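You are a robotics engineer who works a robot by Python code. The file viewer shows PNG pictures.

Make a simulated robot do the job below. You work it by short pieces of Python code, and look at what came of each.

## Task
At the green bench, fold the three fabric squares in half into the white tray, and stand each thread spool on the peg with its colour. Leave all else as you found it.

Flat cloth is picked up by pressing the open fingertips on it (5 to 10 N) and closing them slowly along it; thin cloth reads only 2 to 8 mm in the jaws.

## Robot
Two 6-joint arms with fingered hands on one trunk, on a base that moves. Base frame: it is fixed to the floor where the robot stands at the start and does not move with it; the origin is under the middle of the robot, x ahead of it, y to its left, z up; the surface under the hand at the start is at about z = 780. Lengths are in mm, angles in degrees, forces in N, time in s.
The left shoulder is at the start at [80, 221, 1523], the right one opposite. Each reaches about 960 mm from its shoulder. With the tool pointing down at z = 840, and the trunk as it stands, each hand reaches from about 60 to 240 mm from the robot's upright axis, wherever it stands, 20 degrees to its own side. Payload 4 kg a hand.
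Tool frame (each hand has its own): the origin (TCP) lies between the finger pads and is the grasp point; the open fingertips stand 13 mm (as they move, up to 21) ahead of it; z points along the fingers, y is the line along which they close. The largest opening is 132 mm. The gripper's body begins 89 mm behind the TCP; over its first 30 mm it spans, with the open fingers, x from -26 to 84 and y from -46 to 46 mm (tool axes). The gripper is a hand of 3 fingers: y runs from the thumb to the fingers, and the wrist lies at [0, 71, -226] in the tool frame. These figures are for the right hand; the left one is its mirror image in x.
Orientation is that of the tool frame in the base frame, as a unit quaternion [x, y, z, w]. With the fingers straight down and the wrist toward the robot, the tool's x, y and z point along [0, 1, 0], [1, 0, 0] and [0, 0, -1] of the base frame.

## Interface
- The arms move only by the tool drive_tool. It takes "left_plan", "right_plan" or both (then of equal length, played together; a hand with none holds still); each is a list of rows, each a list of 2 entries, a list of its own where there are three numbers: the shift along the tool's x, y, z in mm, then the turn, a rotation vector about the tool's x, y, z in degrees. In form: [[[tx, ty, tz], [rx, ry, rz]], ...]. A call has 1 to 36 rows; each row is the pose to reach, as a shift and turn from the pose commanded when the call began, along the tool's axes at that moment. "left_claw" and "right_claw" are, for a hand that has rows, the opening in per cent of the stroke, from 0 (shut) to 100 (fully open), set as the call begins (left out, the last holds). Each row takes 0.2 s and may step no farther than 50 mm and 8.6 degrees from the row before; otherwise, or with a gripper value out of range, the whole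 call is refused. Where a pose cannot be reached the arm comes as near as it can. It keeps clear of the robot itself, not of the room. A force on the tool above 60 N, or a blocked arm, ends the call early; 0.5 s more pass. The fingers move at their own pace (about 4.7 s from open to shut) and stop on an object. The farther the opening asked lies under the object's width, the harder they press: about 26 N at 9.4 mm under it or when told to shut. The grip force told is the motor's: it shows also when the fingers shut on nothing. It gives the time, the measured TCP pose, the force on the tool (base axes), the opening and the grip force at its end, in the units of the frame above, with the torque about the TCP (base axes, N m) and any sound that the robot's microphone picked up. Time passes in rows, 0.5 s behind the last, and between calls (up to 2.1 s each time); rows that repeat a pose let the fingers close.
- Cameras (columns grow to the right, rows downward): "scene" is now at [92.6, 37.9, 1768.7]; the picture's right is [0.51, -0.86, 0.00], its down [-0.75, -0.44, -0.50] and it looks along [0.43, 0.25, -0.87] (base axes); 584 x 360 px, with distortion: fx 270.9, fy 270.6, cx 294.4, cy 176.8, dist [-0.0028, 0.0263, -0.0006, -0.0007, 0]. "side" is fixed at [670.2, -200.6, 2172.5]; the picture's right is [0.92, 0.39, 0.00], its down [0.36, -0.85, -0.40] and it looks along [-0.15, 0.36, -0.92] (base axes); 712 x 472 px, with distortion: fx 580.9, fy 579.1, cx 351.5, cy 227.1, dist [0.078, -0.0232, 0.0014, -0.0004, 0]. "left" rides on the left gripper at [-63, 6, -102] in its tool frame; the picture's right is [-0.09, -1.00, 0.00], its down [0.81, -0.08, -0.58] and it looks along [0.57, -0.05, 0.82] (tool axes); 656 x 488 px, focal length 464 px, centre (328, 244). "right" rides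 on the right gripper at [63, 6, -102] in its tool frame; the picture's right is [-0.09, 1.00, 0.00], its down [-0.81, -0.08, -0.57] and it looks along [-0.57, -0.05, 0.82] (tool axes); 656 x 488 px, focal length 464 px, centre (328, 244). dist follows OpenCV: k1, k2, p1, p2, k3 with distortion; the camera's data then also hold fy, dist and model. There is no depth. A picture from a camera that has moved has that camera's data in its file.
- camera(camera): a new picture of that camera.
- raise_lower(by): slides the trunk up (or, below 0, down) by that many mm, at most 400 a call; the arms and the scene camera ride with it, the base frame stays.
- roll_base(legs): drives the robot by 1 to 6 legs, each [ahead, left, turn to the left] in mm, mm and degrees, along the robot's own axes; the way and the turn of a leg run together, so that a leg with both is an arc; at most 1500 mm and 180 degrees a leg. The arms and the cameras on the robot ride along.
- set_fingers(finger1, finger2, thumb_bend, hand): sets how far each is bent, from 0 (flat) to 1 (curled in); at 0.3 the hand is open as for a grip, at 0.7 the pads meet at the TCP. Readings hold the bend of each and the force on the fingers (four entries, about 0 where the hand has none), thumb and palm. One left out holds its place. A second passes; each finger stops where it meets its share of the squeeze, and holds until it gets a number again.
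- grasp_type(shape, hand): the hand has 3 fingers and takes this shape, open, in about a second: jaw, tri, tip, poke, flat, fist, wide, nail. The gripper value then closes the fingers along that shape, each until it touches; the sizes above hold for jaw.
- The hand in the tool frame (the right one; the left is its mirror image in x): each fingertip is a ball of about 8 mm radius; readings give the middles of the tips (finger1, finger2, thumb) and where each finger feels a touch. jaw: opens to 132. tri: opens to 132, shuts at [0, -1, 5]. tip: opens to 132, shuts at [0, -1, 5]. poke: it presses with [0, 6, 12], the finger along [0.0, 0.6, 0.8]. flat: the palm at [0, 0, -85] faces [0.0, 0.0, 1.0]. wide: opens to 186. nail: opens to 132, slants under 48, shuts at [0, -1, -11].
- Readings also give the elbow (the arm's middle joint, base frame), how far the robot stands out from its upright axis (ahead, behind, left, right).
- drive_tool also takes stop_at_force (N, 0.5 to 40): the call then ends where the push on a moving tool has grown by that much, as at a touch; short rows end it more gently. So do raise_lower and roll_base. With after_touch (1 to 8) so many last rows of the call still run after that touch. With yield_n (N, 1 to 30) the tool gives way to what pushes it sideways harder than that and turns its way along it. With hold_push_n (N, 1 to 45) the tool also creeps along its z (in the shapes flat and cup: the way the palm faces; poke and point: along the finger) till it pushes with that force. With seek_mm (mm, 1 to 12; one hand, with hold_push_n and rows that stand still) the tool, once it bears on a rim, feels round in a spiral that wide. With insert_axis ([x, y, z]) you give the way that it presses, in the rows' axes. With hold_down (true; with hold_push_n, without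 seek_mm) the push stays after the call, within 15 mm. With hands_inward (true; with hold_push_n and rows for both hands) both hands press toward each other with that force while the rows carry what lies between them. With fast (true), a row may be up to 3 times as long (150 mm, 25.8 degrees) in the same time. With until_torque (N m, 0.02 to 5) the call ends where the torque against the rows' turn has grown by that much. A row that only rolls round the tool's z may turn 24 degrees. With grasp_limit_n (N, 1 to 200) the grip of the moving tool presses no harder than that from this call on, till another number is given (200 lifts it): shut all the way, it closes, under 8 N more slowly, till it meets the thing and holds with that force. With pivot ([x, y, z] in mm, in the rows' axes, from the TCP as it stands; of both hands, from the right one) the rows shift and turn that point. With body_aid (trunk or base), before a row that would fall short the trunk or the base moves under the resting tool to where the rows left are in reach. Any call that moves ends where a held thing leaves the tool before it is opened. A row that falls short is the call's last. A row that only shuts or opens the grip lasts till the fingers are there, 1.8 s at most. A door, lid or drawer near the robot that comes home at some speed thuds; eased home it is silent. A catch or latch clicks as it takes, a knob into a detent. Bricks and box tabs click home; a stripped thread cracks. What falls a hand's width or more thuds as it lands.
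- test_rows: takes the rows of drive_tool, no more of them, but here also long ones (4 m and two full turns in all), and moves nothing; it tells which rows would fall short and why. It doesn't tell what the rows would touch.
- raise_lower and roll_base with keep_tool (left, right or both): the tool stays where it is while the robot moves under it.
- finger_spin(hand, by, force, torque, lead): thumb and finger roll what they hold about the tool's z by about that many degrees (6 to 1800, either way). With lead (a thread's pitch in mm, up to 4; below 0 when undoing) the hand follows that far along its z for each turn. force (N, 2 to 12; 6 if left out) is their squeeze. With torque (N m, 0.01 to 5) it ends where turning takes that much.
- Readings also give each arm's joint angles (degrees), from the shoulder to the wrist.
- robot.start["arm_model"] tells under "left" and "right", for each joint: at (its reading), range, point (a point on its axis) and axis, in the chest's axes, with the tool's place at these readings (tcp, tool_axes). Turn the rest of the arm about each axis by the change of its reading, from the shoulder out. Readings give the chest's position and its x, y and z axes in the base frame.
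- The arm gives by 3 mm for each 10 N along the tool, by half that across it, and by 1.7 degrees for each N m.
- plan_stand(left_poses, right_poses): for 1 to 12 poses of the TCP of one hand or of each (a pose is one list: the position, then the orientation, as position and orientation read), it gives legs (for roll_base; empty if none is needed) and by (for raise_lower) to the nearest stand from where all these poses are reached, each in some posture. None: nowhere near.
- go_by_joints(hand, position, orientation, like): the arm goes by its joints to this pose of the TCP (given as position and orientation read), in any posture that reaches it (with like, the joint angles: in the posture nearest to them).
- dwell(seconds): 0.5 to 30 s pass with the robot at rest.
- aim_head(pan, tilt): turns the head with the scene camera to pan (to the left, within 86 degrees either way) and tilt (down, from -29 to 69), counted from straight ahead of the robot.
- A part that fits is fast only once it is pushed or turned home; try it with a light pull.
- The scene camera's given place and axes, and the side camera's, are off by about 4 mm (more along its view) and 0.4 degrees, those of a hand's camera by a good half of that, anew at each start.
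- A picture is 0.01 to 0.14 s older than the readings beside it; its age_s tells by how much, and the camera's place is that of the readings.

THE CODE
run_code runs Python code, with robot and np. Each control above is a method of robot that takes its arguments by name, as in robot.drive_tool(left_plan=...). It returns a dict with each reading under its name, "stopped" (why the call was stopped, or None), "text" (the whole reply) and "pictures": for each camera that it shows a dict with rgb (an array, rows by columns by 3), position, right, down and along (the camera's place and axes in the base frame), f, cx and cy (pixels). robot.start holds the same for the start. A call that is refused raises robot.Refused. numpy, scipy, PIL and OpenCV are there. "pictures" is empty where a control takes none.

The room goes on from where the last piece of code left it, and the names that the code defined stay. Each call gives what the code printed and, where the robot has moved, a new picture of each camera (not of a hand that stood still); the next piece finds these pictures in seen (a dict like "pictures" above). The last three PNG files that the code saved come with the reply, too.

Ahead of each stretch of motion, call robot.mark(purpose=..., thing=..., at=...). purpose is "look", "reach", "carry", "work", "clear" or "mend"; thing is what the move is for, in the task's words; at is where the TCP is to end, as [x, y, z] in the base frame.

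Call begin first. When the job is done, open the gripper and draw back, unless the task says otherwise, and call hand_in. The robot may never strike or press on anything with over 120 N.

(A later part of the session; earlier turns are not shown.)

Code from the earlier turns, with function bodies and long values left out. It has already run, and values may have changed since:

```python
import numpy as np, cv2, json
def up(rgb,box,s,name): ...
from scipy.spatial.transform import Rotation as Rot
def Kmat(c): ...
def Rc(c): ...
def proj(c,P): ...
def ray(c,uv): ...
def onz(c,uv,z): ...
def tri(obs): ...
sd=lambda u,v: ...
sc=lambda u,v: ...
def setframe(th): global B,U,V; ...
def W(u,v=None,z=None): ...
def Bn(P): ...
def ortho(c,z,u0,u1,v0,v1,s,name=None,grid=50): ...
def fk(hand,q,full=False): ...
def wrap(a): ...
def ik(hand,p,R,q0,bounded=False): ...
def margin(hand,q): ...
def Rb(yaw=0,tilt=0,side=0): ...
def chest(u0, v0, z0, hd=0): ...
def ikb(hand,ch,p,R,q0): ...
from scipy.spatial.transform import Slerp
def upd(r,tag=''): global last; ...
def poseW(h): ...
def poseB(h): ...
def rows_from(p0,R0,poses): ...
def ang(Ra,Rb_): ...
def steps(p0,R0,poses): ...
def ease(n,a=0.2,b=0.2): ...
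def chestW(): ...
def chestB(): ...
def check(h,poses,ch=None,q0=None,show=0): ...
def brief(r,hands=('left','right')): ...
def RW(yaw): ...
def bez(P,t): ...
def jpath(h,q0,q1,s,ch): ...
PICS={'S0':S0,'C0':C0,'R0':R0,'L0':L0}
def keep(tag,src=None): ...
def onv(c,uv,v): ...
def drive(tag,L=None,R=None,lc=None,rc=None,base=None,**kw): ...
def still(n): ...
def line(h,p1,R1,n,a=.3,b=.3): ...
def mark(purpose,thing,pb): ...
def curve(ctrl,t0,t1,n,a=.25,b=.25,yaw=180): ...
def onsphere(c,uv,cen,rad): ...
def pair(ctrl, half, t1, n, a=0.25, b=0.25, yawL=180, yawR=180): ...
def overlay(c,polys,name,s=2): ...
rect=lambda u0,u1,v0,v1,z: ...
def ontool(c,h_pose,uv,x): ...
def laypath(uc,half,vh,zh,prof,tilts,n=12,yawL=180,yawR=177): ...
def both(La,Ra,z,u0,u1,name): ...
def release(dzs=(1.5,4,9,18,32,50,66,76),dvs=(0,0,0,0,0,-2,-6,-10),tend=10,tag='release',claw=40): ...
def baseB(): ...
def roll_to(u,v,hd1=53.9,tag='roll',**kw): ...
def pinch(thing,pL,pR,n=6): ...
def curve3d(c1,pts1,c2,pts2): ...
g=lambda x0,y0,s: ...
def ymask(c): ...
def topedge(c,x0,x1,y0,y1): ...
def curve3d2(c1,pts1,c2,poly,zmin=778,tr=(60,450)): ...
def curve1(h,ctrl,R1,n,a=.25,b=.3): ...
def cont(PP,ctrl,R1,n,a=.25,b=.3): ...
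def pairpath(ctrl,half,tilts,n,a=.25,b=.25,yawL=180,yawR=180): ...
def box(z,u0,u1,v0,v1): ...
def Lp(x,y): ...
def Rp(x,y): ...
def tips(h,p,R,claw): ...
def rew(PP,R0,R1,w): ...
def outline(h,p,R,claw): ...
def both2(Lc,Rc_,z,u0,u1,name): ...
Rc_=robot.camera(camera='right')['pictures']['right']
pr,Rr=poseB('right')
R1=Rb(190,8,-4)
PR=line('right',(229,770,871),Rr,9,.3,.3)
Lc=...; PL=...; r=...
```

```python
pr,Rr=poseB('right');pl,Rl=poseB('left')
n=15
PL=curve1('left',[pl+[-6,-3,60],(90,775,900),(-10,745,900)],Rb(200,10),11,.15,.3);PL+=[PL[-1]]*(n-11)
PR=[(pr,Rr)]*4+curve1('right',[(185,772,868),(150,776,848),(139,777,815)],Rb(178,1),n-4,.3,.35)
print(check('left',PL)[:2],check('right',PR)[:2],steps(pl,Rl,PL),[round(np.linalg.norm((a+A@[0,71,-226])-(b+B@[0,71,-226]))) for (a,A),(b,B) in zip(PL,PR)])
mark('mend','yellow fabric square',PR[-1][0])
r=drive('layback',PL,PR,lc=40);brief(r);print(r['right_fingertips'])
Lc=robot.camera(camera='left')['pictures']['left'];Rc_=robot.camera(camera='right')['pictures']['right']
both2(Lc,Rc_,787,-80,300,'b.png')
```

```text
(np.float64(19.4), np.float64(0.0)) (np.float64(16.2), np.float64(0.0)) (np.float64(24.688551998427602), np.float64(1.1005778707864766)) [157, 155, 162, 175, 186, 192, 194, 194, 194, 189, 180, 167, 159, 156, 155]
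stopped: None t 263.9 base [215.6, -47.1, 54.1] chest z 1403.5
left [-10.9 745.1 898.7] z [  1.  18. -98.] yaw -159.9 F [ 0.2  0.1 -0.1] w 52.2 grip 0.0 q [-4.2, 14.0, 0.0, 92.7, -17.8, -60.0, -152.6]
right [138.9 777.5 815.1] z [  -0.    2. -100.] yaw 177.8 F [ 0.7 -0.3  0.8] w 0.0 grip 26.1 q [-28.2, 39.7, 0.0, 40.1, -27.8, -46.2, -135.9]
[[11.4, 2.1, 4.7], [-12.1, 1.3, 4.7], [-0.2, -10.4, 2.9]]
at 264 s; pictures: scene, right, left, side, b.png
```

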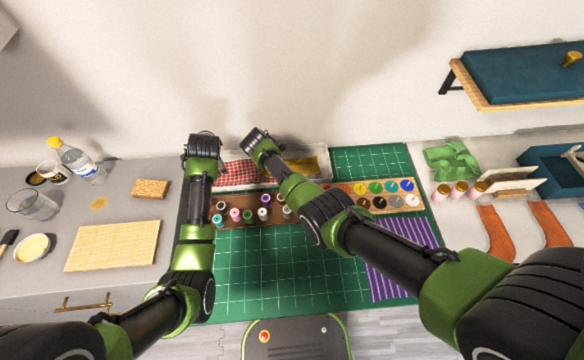

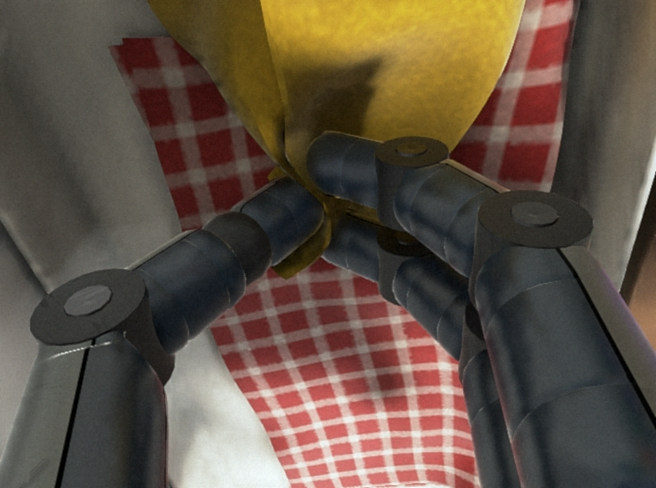

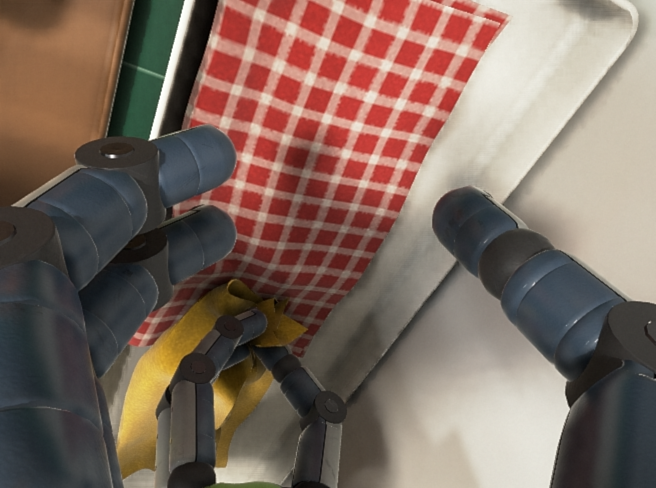

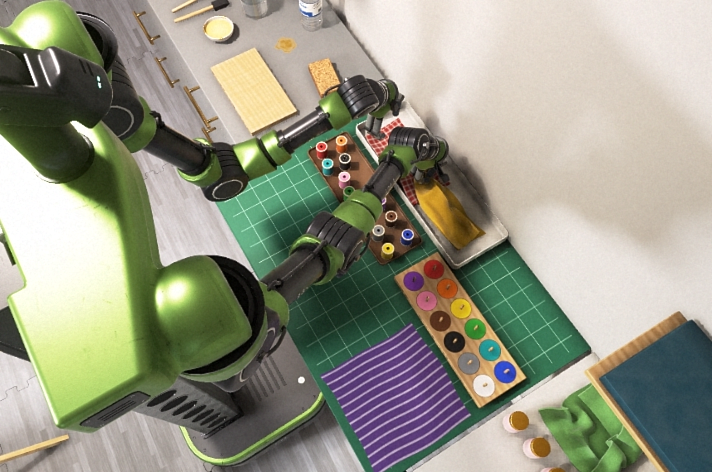

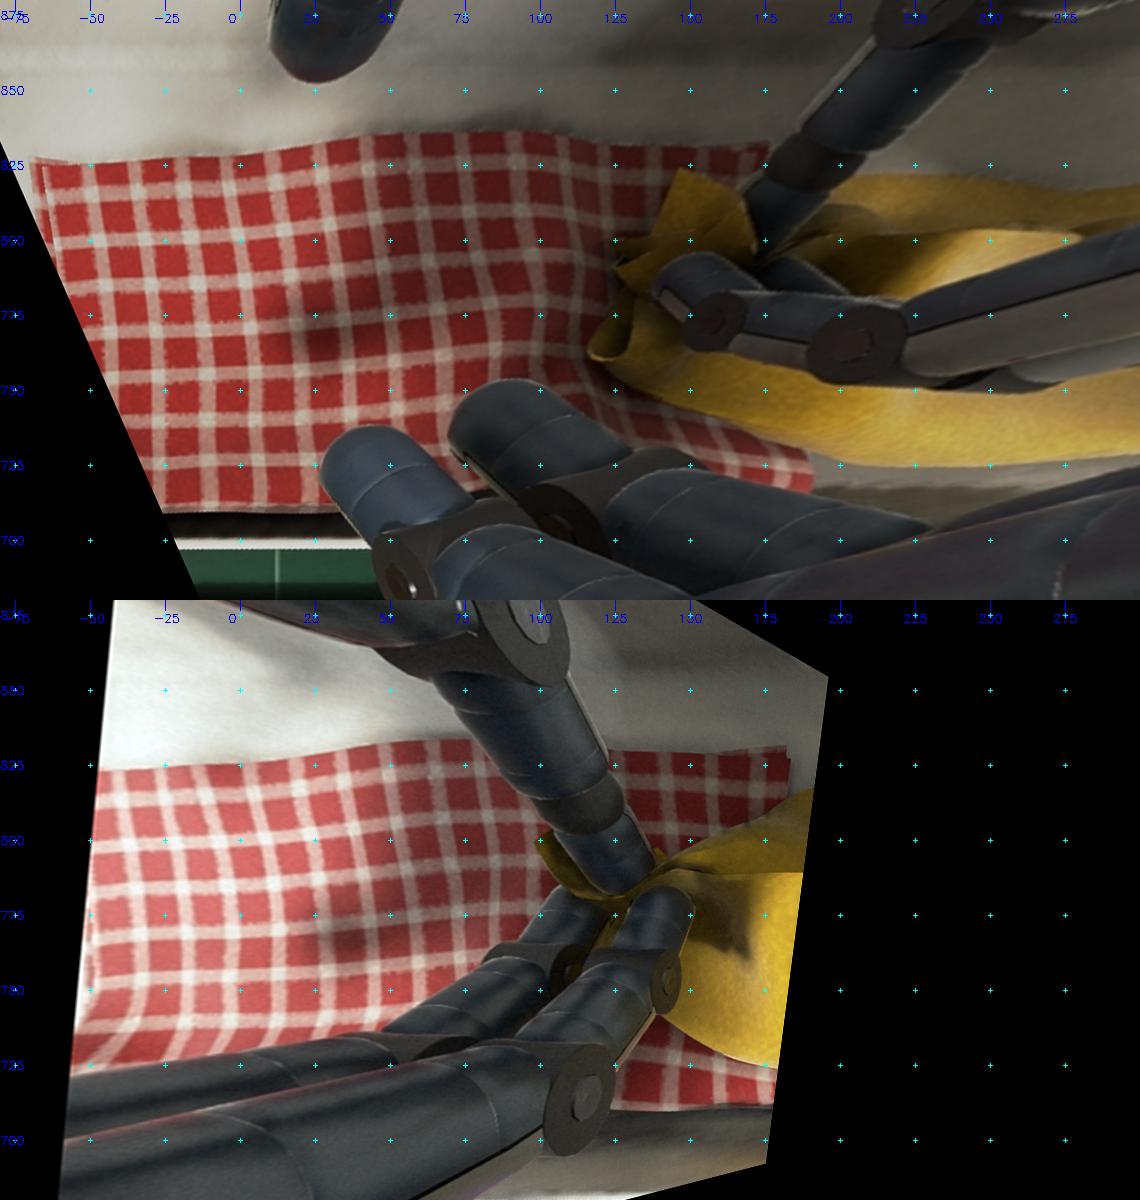

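```python
pr,Rr=poseB('right')
PR=line('right',(137,784,802),Rb(178,0),4,.3,.5)
mark('clear','yellow fabric square',PR[-1][0])
r=drive('lower',None,PR);brief(r,('right',))
Lc=robot.camera(camera='left')['pictures']['left'];up(Lc['rgb'],(110,250,370,480),4,'a.png')
```

```text
stopped: None t 265.1 base [215.6, -47.1, 54.1] chest z 1403.5
right [136.8 783.8 802.9] z [  -0.    0. -100.] yaw 178.2 F [ 1.2 -0.5  3.1] w 0.0 grip 26.2 q [-27.9, 45.3, 0.0, 27.7, -29.7, -40.6, -132.8]
at 265 s; pictures: scene, right, side, a.png
```

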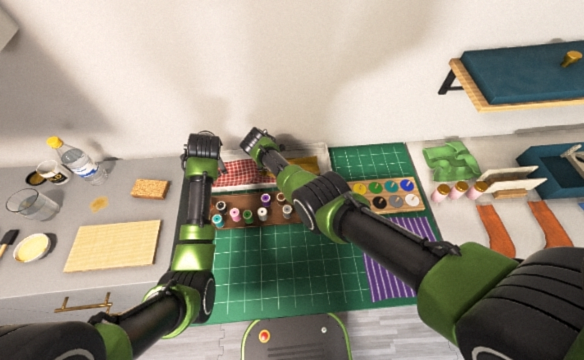

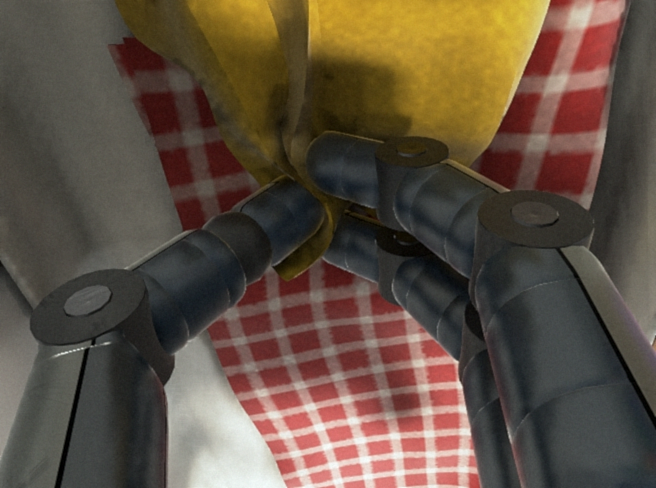

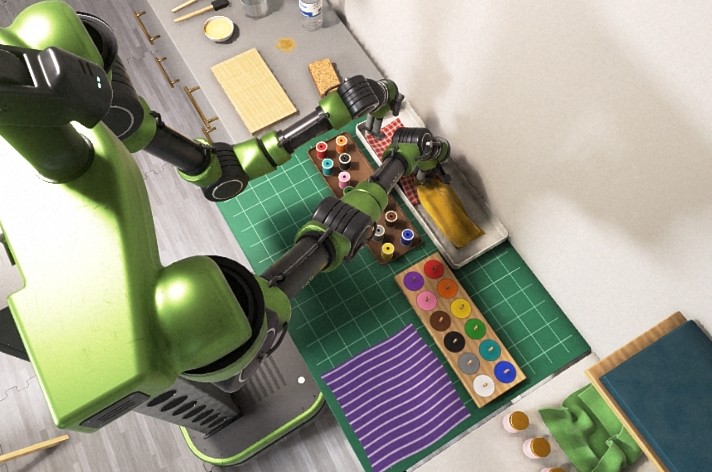

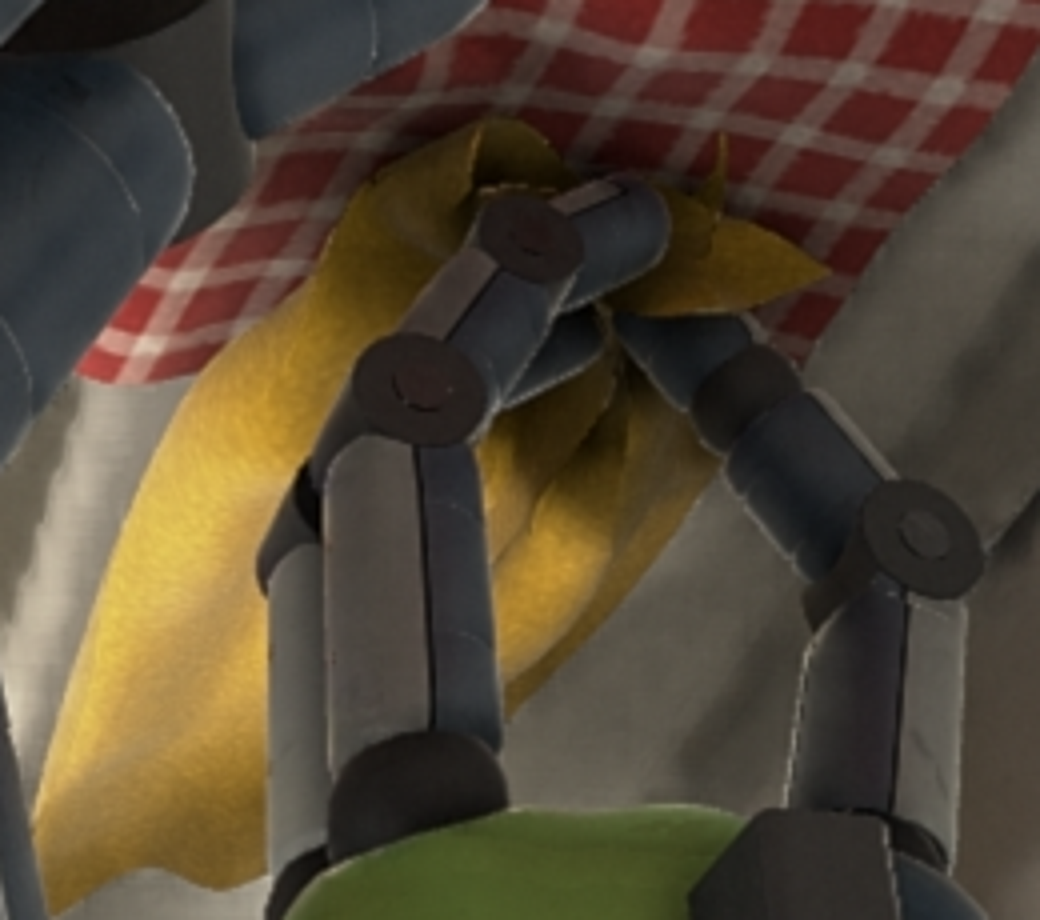

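```python
pr,Rr=poseB('right')
PR=[(pr+[0,dv,0],Rr) for dv in(0,0,0,0,0,0,-1,-3,-6,-8,-9)]
r=drive('open',None,PR,rc=46);brief(r,('right',));print(r['right_fingertips'])
pr,Rr=poseB('right')
PR=curve1('right',[pr+[0,0,55],(170,765,885),(200,745,895)],Rb(177,9),8,.25,.3)
r=drive('up',None,PR,rc=40);brief(r,('right',))
Lc=robot.camera(camera='left')['pictures']['left'];Rc_=robot.camera(camera='right')['pictures']['right']
both2(Lc,Rc_,788,20,380,'b.png')
```

```text
stopped: None t 268.3 base [215.6, -47.1, 54.1] chest z 1403.5
right [137.1 775.1 801.5] z [   0.    0. -100.] yaw 178.2 F [0.3 1.  0.1] w 61.2 grip 0.1 q [-28.2, 41.8, 0.0, 34.0, -28.3, -43.4, -134.5]
[[11.8, 37.8, 5.4], [-11.5, 38.0, 4.9], [-0.3, -40.0, 3.8]]
stopped: None t 270.5 base [215.6, -47.1, 54.1] chest z 1403.5
right [200.5 744.5 895.7] z [ -0.  15. -99.] yaw 177.2 F [-0.4 -0.2 -0.6] w 52.2 grip 0.1 q [-25.5, 21.6, 0.0, 81.5, -24.1, -60.1, -147.3]
at 271 s; pictures: scene, right, side, b.png
```

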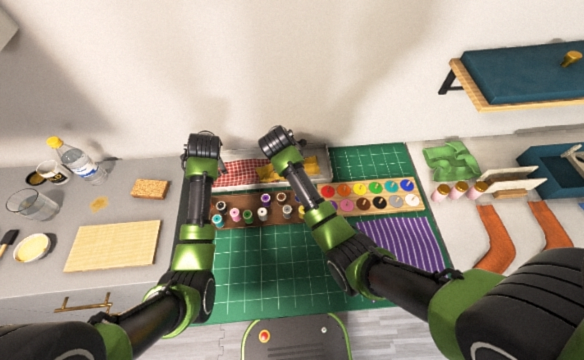

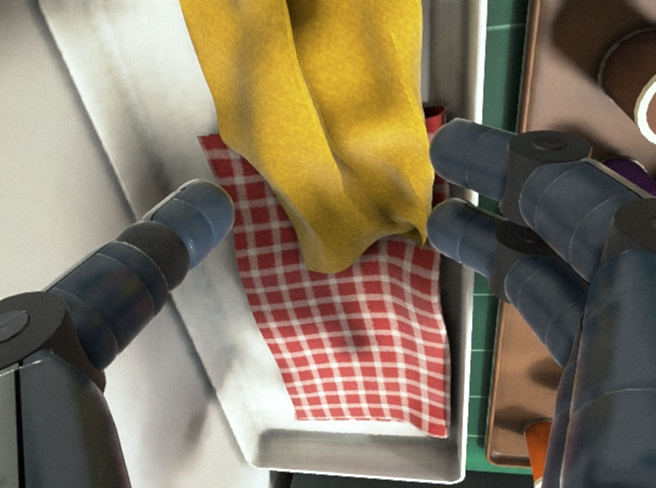

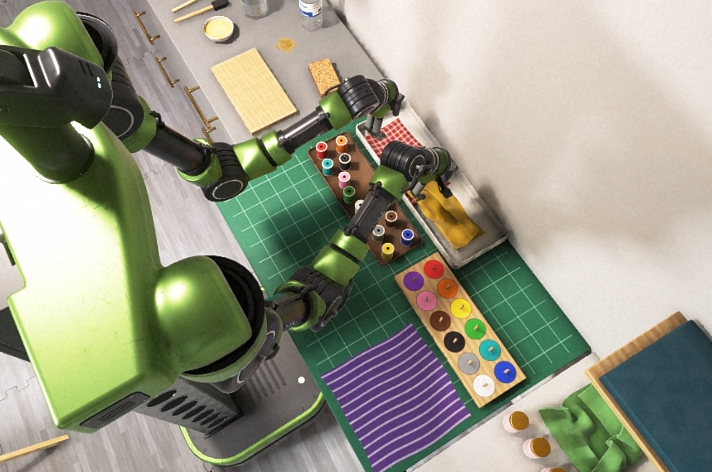

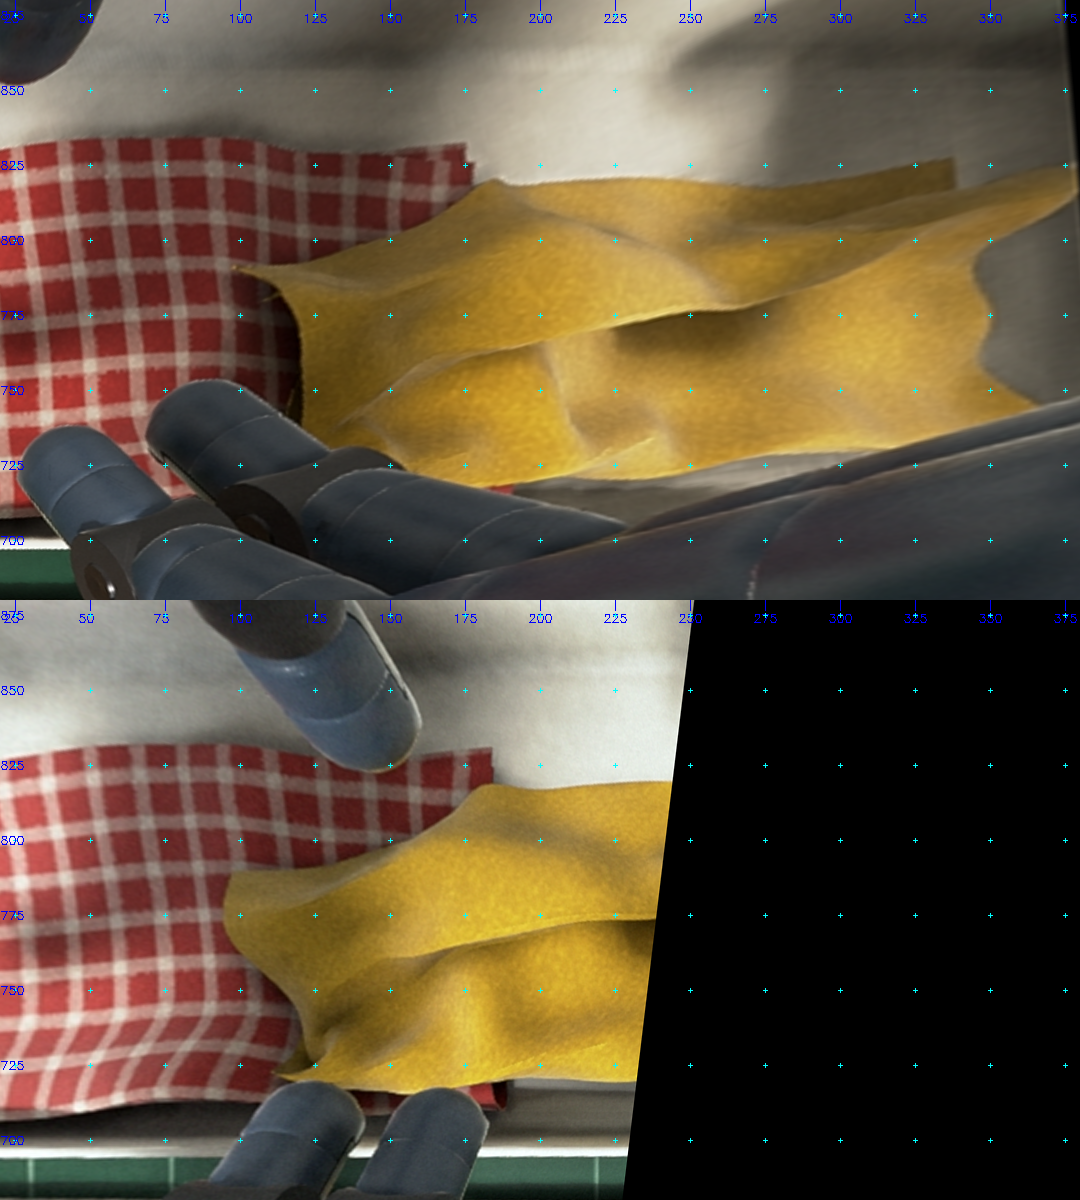

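```python
L=Lc;R=Rc_;PICS['L66']=L;PICS['R66']=R
up(L['rgb'],(150,220,370,420),5,'a.png');up(R['rgb'],(230,120,460,310),5,'b.png')
```

```text
at 271 s; pictures: a.png, b.png
```

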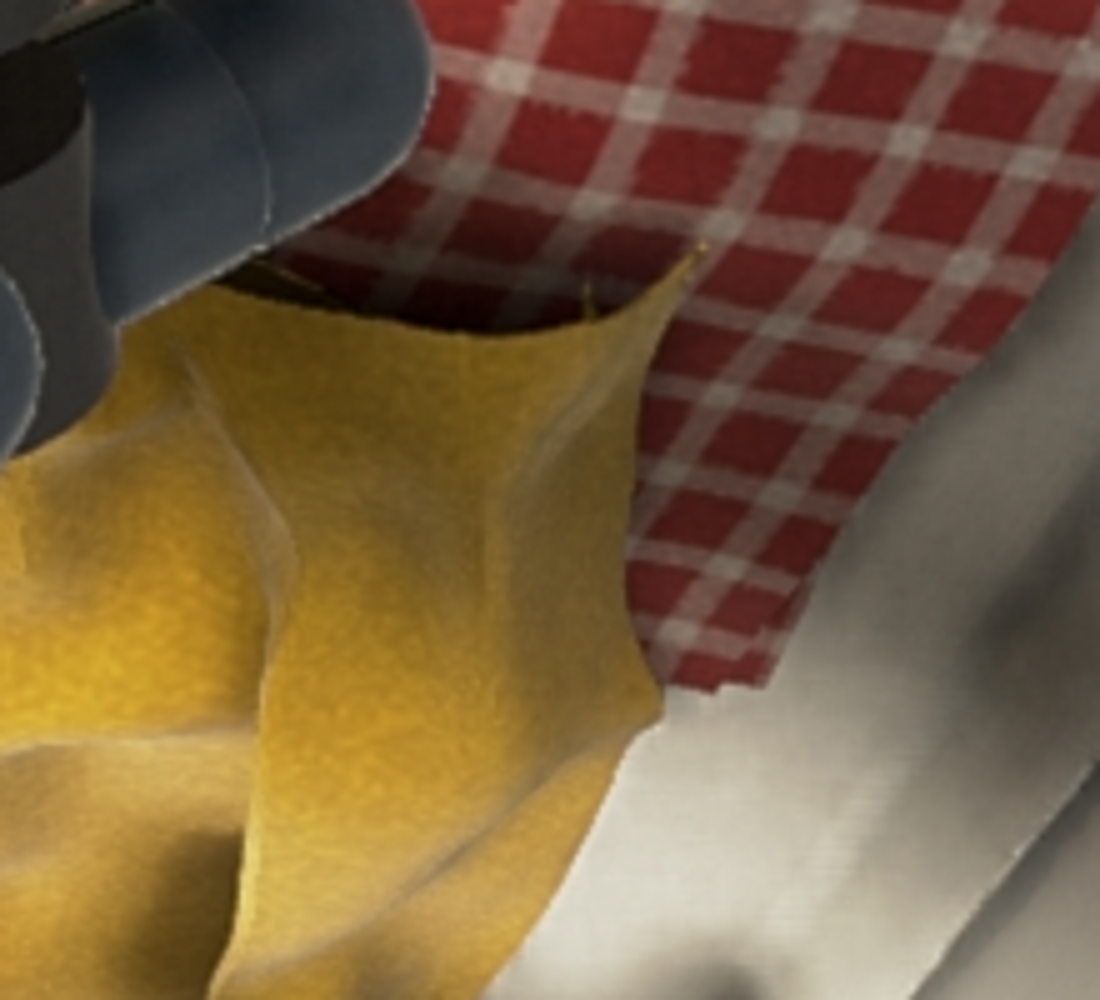

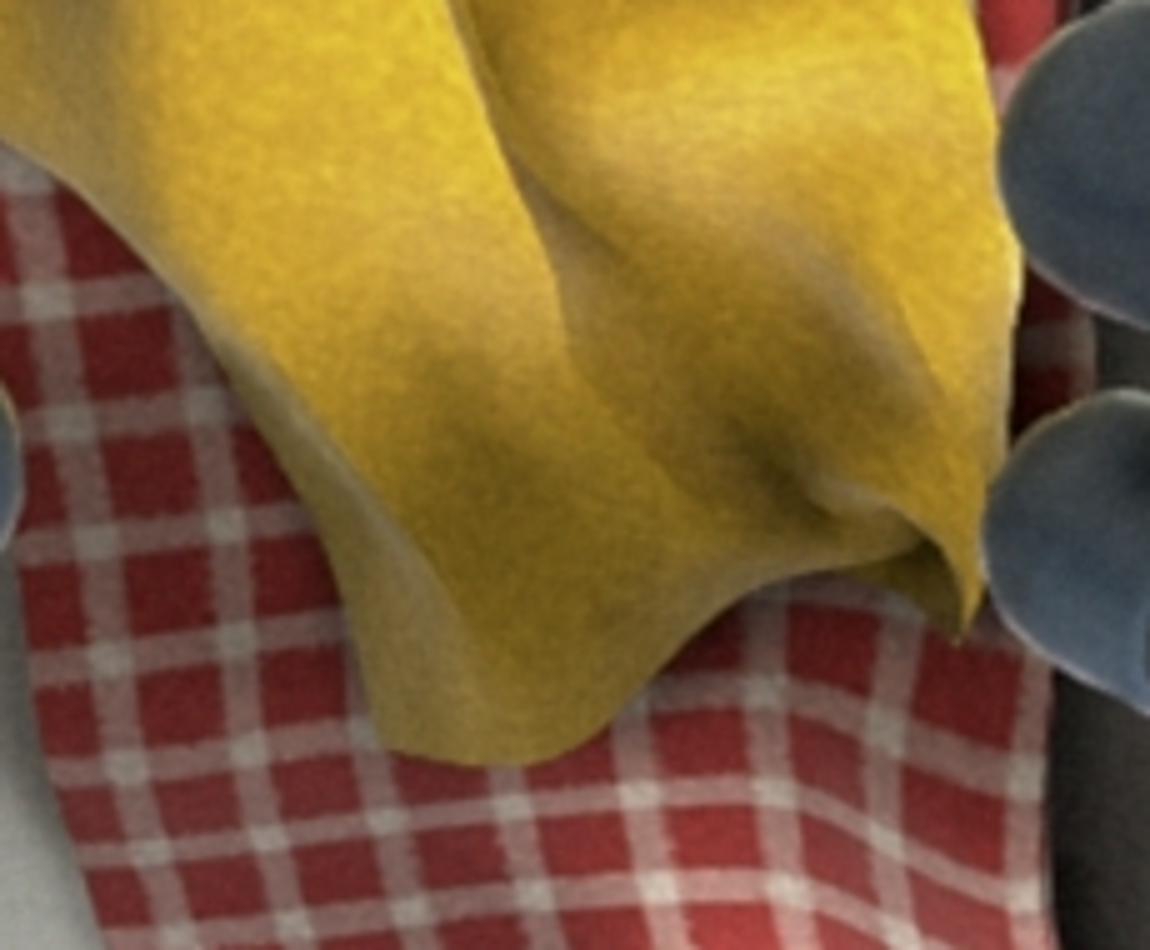

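```python
pr,Rr=poseB('right');pl,Rl=poseB('left')
R1=Rb(188,7)
n=13
PL=curve1('left',[(90,775,900),(127,795,870),(127,784,830),(127,766,801.5)],R1,n,.2,.35)
PR=curve1('right',[(260,738,900),(315,735,900)],Rb(174,10),8,.2,.4);PR+=[PR[-1]]*(n-8)
print(check('left',PL)[:2],check('right',PR)[:2],[round(np.linalg.norm((a+A@[0,71,-226])-(b+B@[0,71,-226]))) for (a,A),(b,B) in zip(PL,PR)]);print([p.round() for p,_ in PL[-6:]])
mark('mend','yellow fabric square',(125,798,799))
r=drive('down',PL,PR,lc=0);brief(r)
Rc_=robot.camera(camera='right')['pictures']['right'];Lc=robot.camera(camera='left')['pictures']['left']
both2(Lc,Rc_,788,20,380,'b.png')
```

```text
(np.float64(19.7), np.float64(0.0)) (np.float64(15.1), np.float64(0.0)) [187, 191, 192, 194, 196, 198, 196, 193, 189, 191, 194, 197, 199]
[array([112., 783., 861.]), array([122., 782., 844.]), array([126., 778., 827.]), array([127., 773., 814.]), array([127., 769., 806.]), array([127., 766., 802.])]
stopped: None t 274.2 base [215.6, -47.1, 54.1] chest z 1403.5
left [127.6 766.  801.8] z [ -0.  12. -99.] yaw -171.9 F [ 0.  -0.2  0.4] w 0.0 grip 25.9 q [-17.9, 22.6, 0.0, 64.9, -25.5, -45.9, -143.0]
right [315.6 733.9 900.3] z [ -0.  17. -99.] yaw 173.7 F [ 0.2 -0.5 -0.7] w 52.2 grip 0.1 q [-14.0, 13.7, 0.0, 93.3, -17.1, -59.8, -157.1]
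at 275 s; pictures: scene, right, left, side, b.png
```

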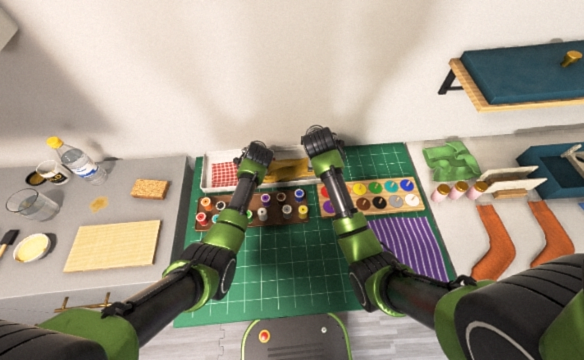

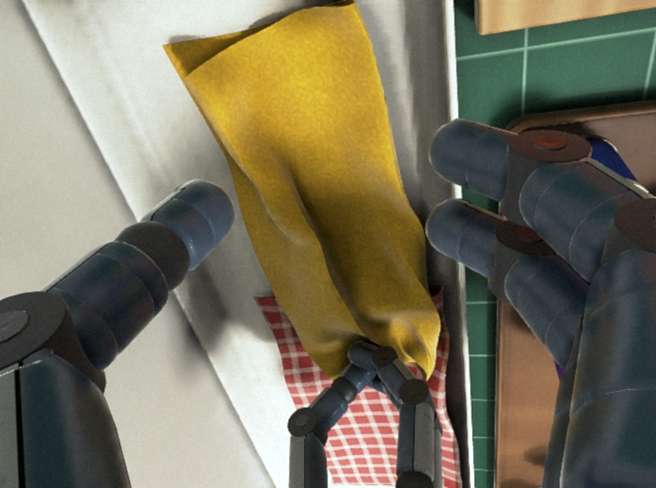

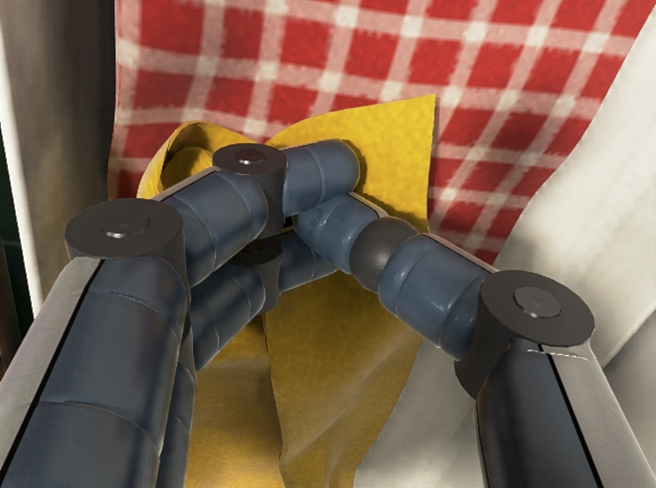

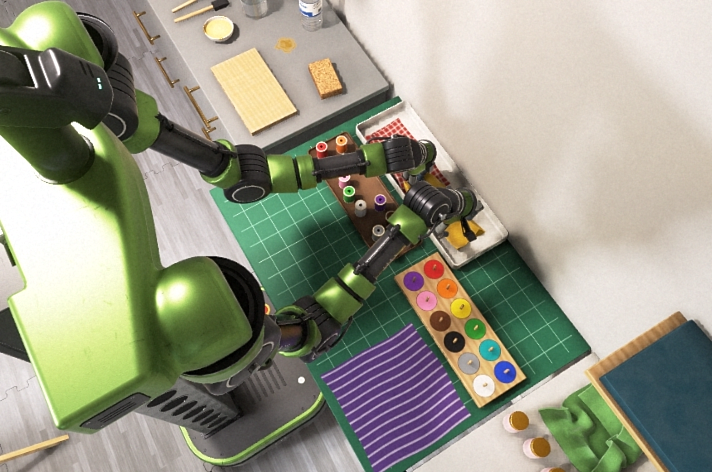

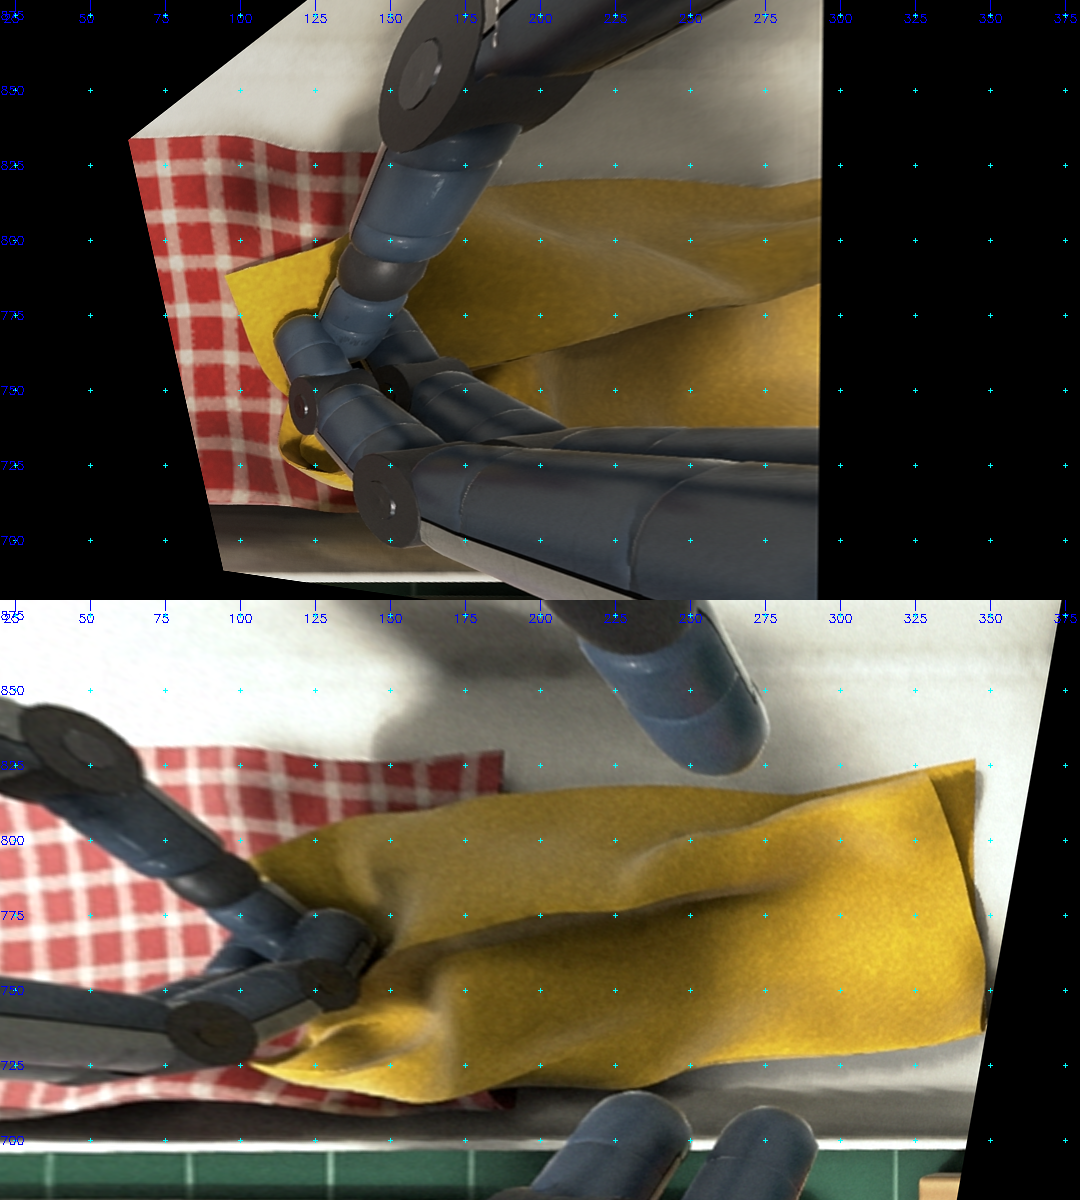

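```python
pl,Rl=poseB('left');e=[0]+list(ease(7,.25,.3))
sl=Slerp([0,1],Rot.from_matrix([Rl,Rb(181,7)]))
PL=[(pl+np.array([5*s,31*s,-1.5]),sl(min(1,s)).as_matrix()) for s in e]
print(check('left',PL)[:2])
r=drive('stroke',PL,None,hold_push_n=2.5);brief(r,('left',))
Rc_=robot.camera(camera='right')['pictures']['right'];Lc=robot.camera(camera='left')['pictures']['left']
both2(Lc,Rc_,788,20,380,'b.png')
```

```text
(np.float64(19.2), np.float64(0.0))
stopped: None t 278.6 base [215.6, -47.1, 54.1] chest z 1403.4
left [132.8 797.7 799.9] z [  0.  12. -99.] yaw -178.8 F [ 0.  -1.2  0.7] w 0.0 grip 26.3 q [-16.5, 28.6, 0.0, 55.1, -19.8, -39.8, -152.3]
at 279 s; pictures: scene, left, side, b.png
```

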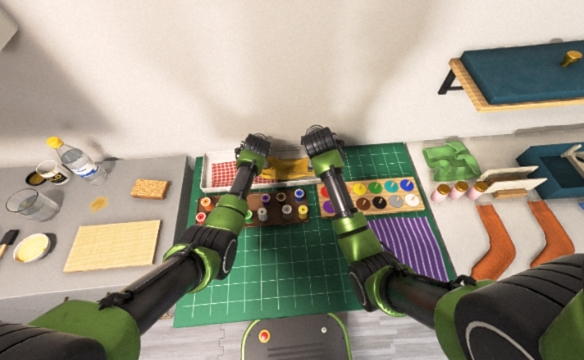

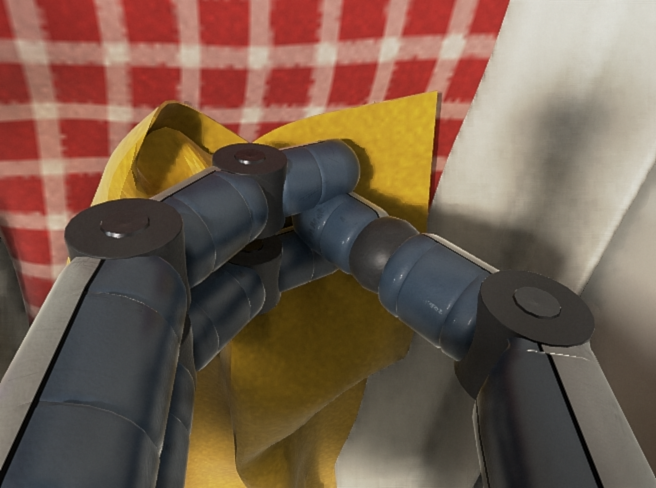

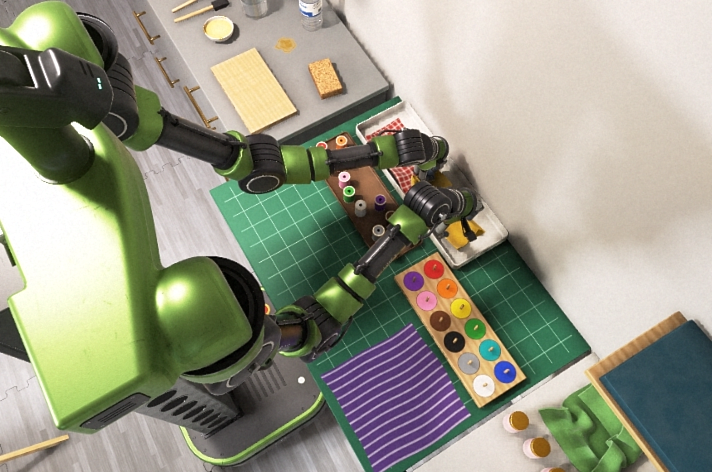

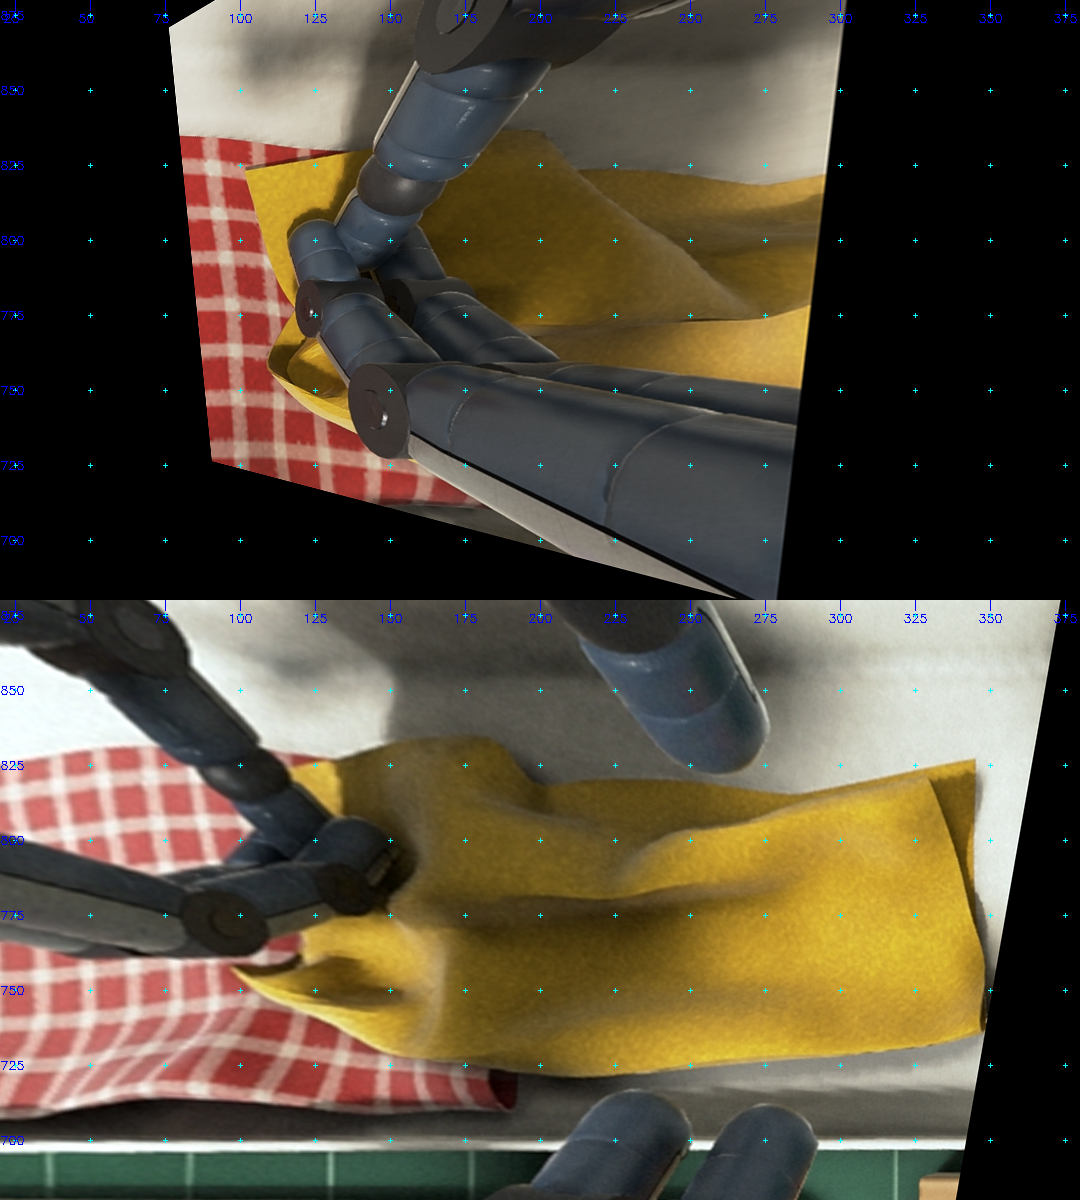

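```python
pl,Rl=poseB('left')
R1=Rb(186,.5)
PL=curve1('left',[pl+[0,0,45],(136,783,850),(136,783,803)],R1,10,.3,.35)
print(check('left',PL)[:2],[p.round() for p,_ in PL])
mark('mend','yellow fabric square',(136,768,801))
r=drive('down',PL[:4],None)
r=drive('down',PL[4:],None,lc=23);brief(r,('left',));print(r['left_fingertips'])
Rc_=robot.camera(camera='right')['pictures']['right'];Lc=robot.camera(camera='left')['pictures']['left']
both2(Lc,Rc_,788,20,380,'b.png')
```

```text
(np.float64(18.6), np.float64(0.0)) [array([133., 798., 803.]), array([133., 797., 809.]), array([133., 797., 818.]), array([133., 795., 828.]), array([134., 791., 836.]), array([135., 785., 829.]), array([136., 784., 820.]), array([136., 783., 811.]), array([136., 783., 806.]), array([136., 783., 803.])]
stopped: None t 282.3 base [215.6, -47.1, 54.1] chest z 1403.5
left [136.5 783.5 803.3] z [   0.    1. -100.] yaw -174.0 F [ 0.5 -0.3  0.3] w 30.3 grip 0.1 q [-17.1, 30.7, 0.0, 53.9, -19.8, -47.8, -148.6]
[[-12.1, 23.6, 4.3], [12.3, 23.6, 5.5], [-0.4, -23.8, 4.0]]
at 282 s; pictures: scene, left, side, b.png
```

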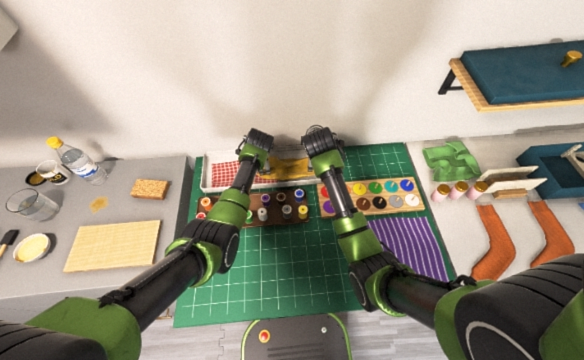

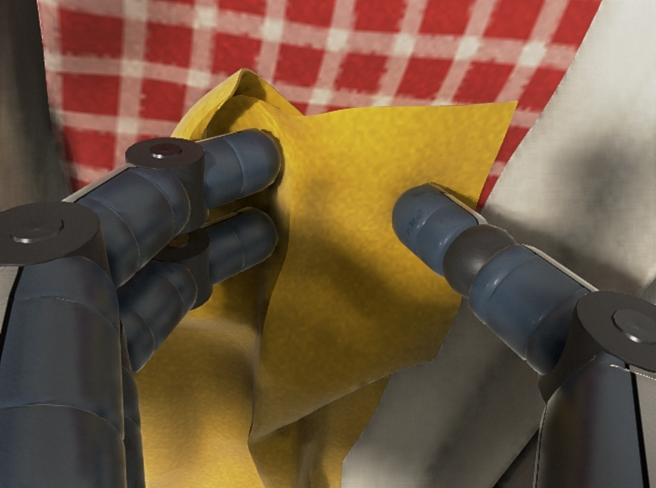

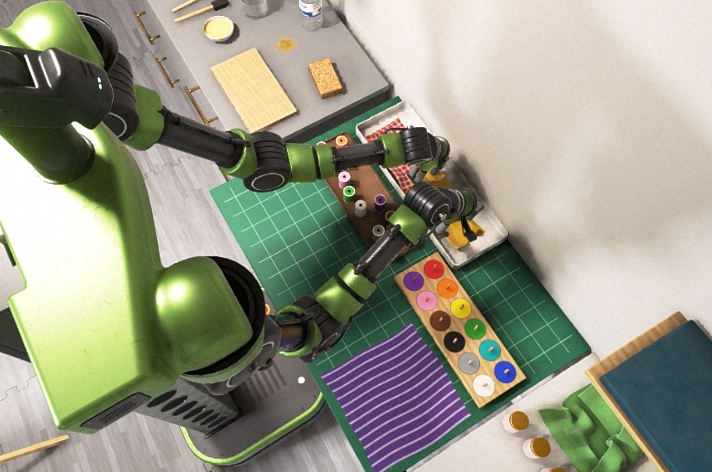

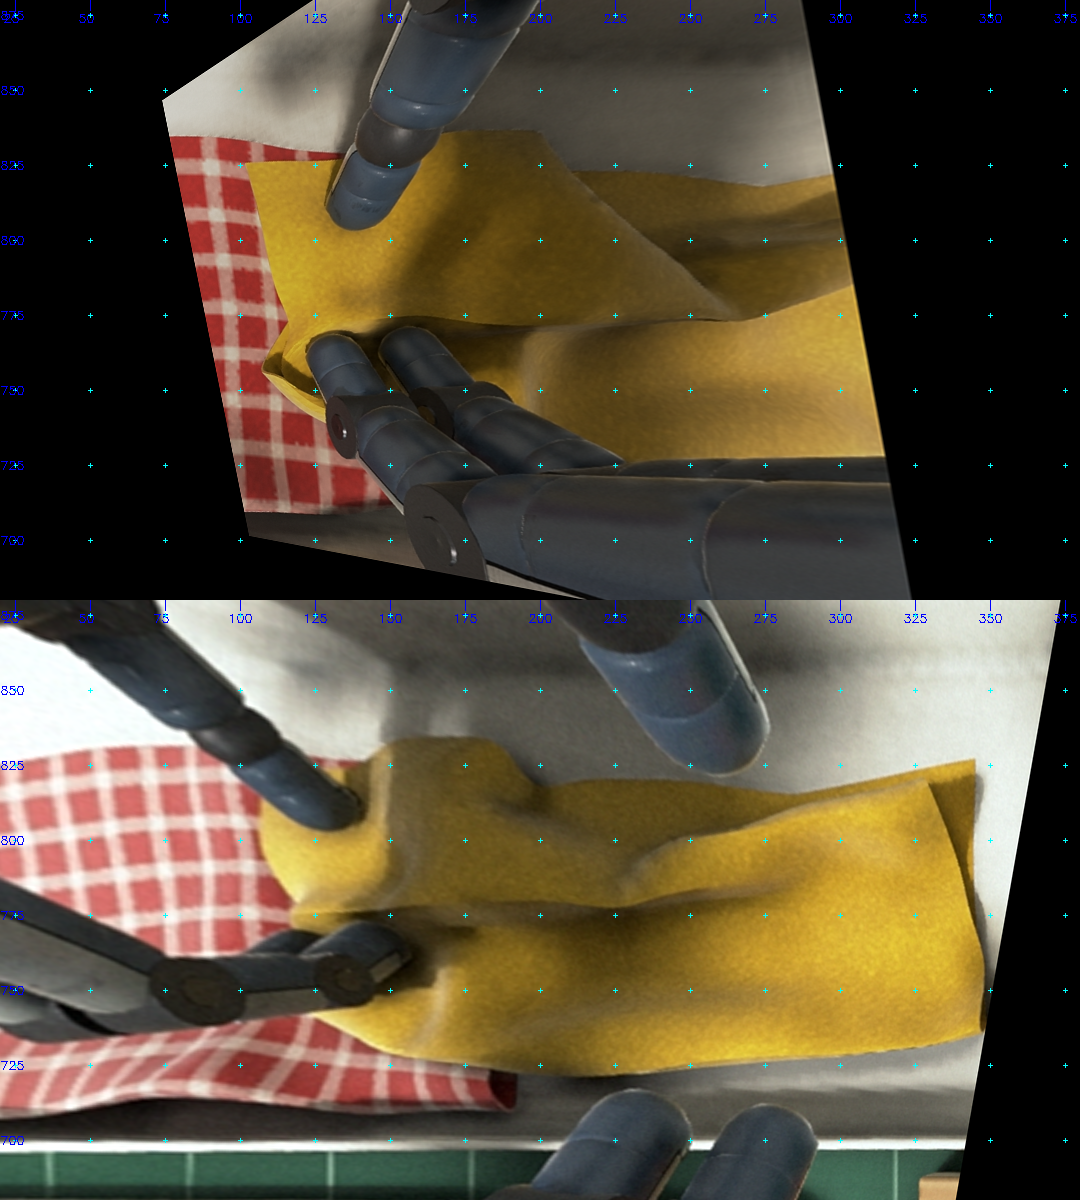

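```python
r=upd(robot.drive_tool(left_plan=still(3),hold_push_n=3),'press');brief(r,('left',))
pl,Rl=poseB('left')
PL=[(pl+np.array([1*s,-15*s,0]),Rl) for s in(.15,.35,.55,.75,.92,1)]
r=drive('spread',PL,None,lc=46);brief(r,('left',));print(r['left_fingertips'])
Rc_=robot.camera(camera='right')['pictures']['right'];Lc=robot.camera(camera='left')['pictures']['left']
both2(Lc,Rc_,788,20,380,'b.png')
```

```text
stopped: None t 283.5 base [215.6, -47.1, 54.1] chest z 1403.5
left [136.1 783.7 801.2] z [   0.    1. -100.] yaw -174.0 F [ 0.5 -0.4  2.6] w 30.3 grip 0.0 q [-17.1, 30.9, 0.0, 53.2, -19.9, -47.4, -148.5]
stopped: None t 285.4 base [215.6, -47.1, 54.1] chest z 1403.5
left [136.7 768.4 800.1] z [   0.    1. -100.] yaw -174.0 F [ 0.8 -0.4  1.1] w 34.2 grip 1.6 q [-17.6, 27.8, 0.0, 58.1, -19.7, -49.2, -148.6]
[[-11.8, 26.2, 4.8], [11.8, 18.6, 3.7], [-0.2, -26.3, 3.4]]
at 286 s; pictures: scene, left, side, b.png
```

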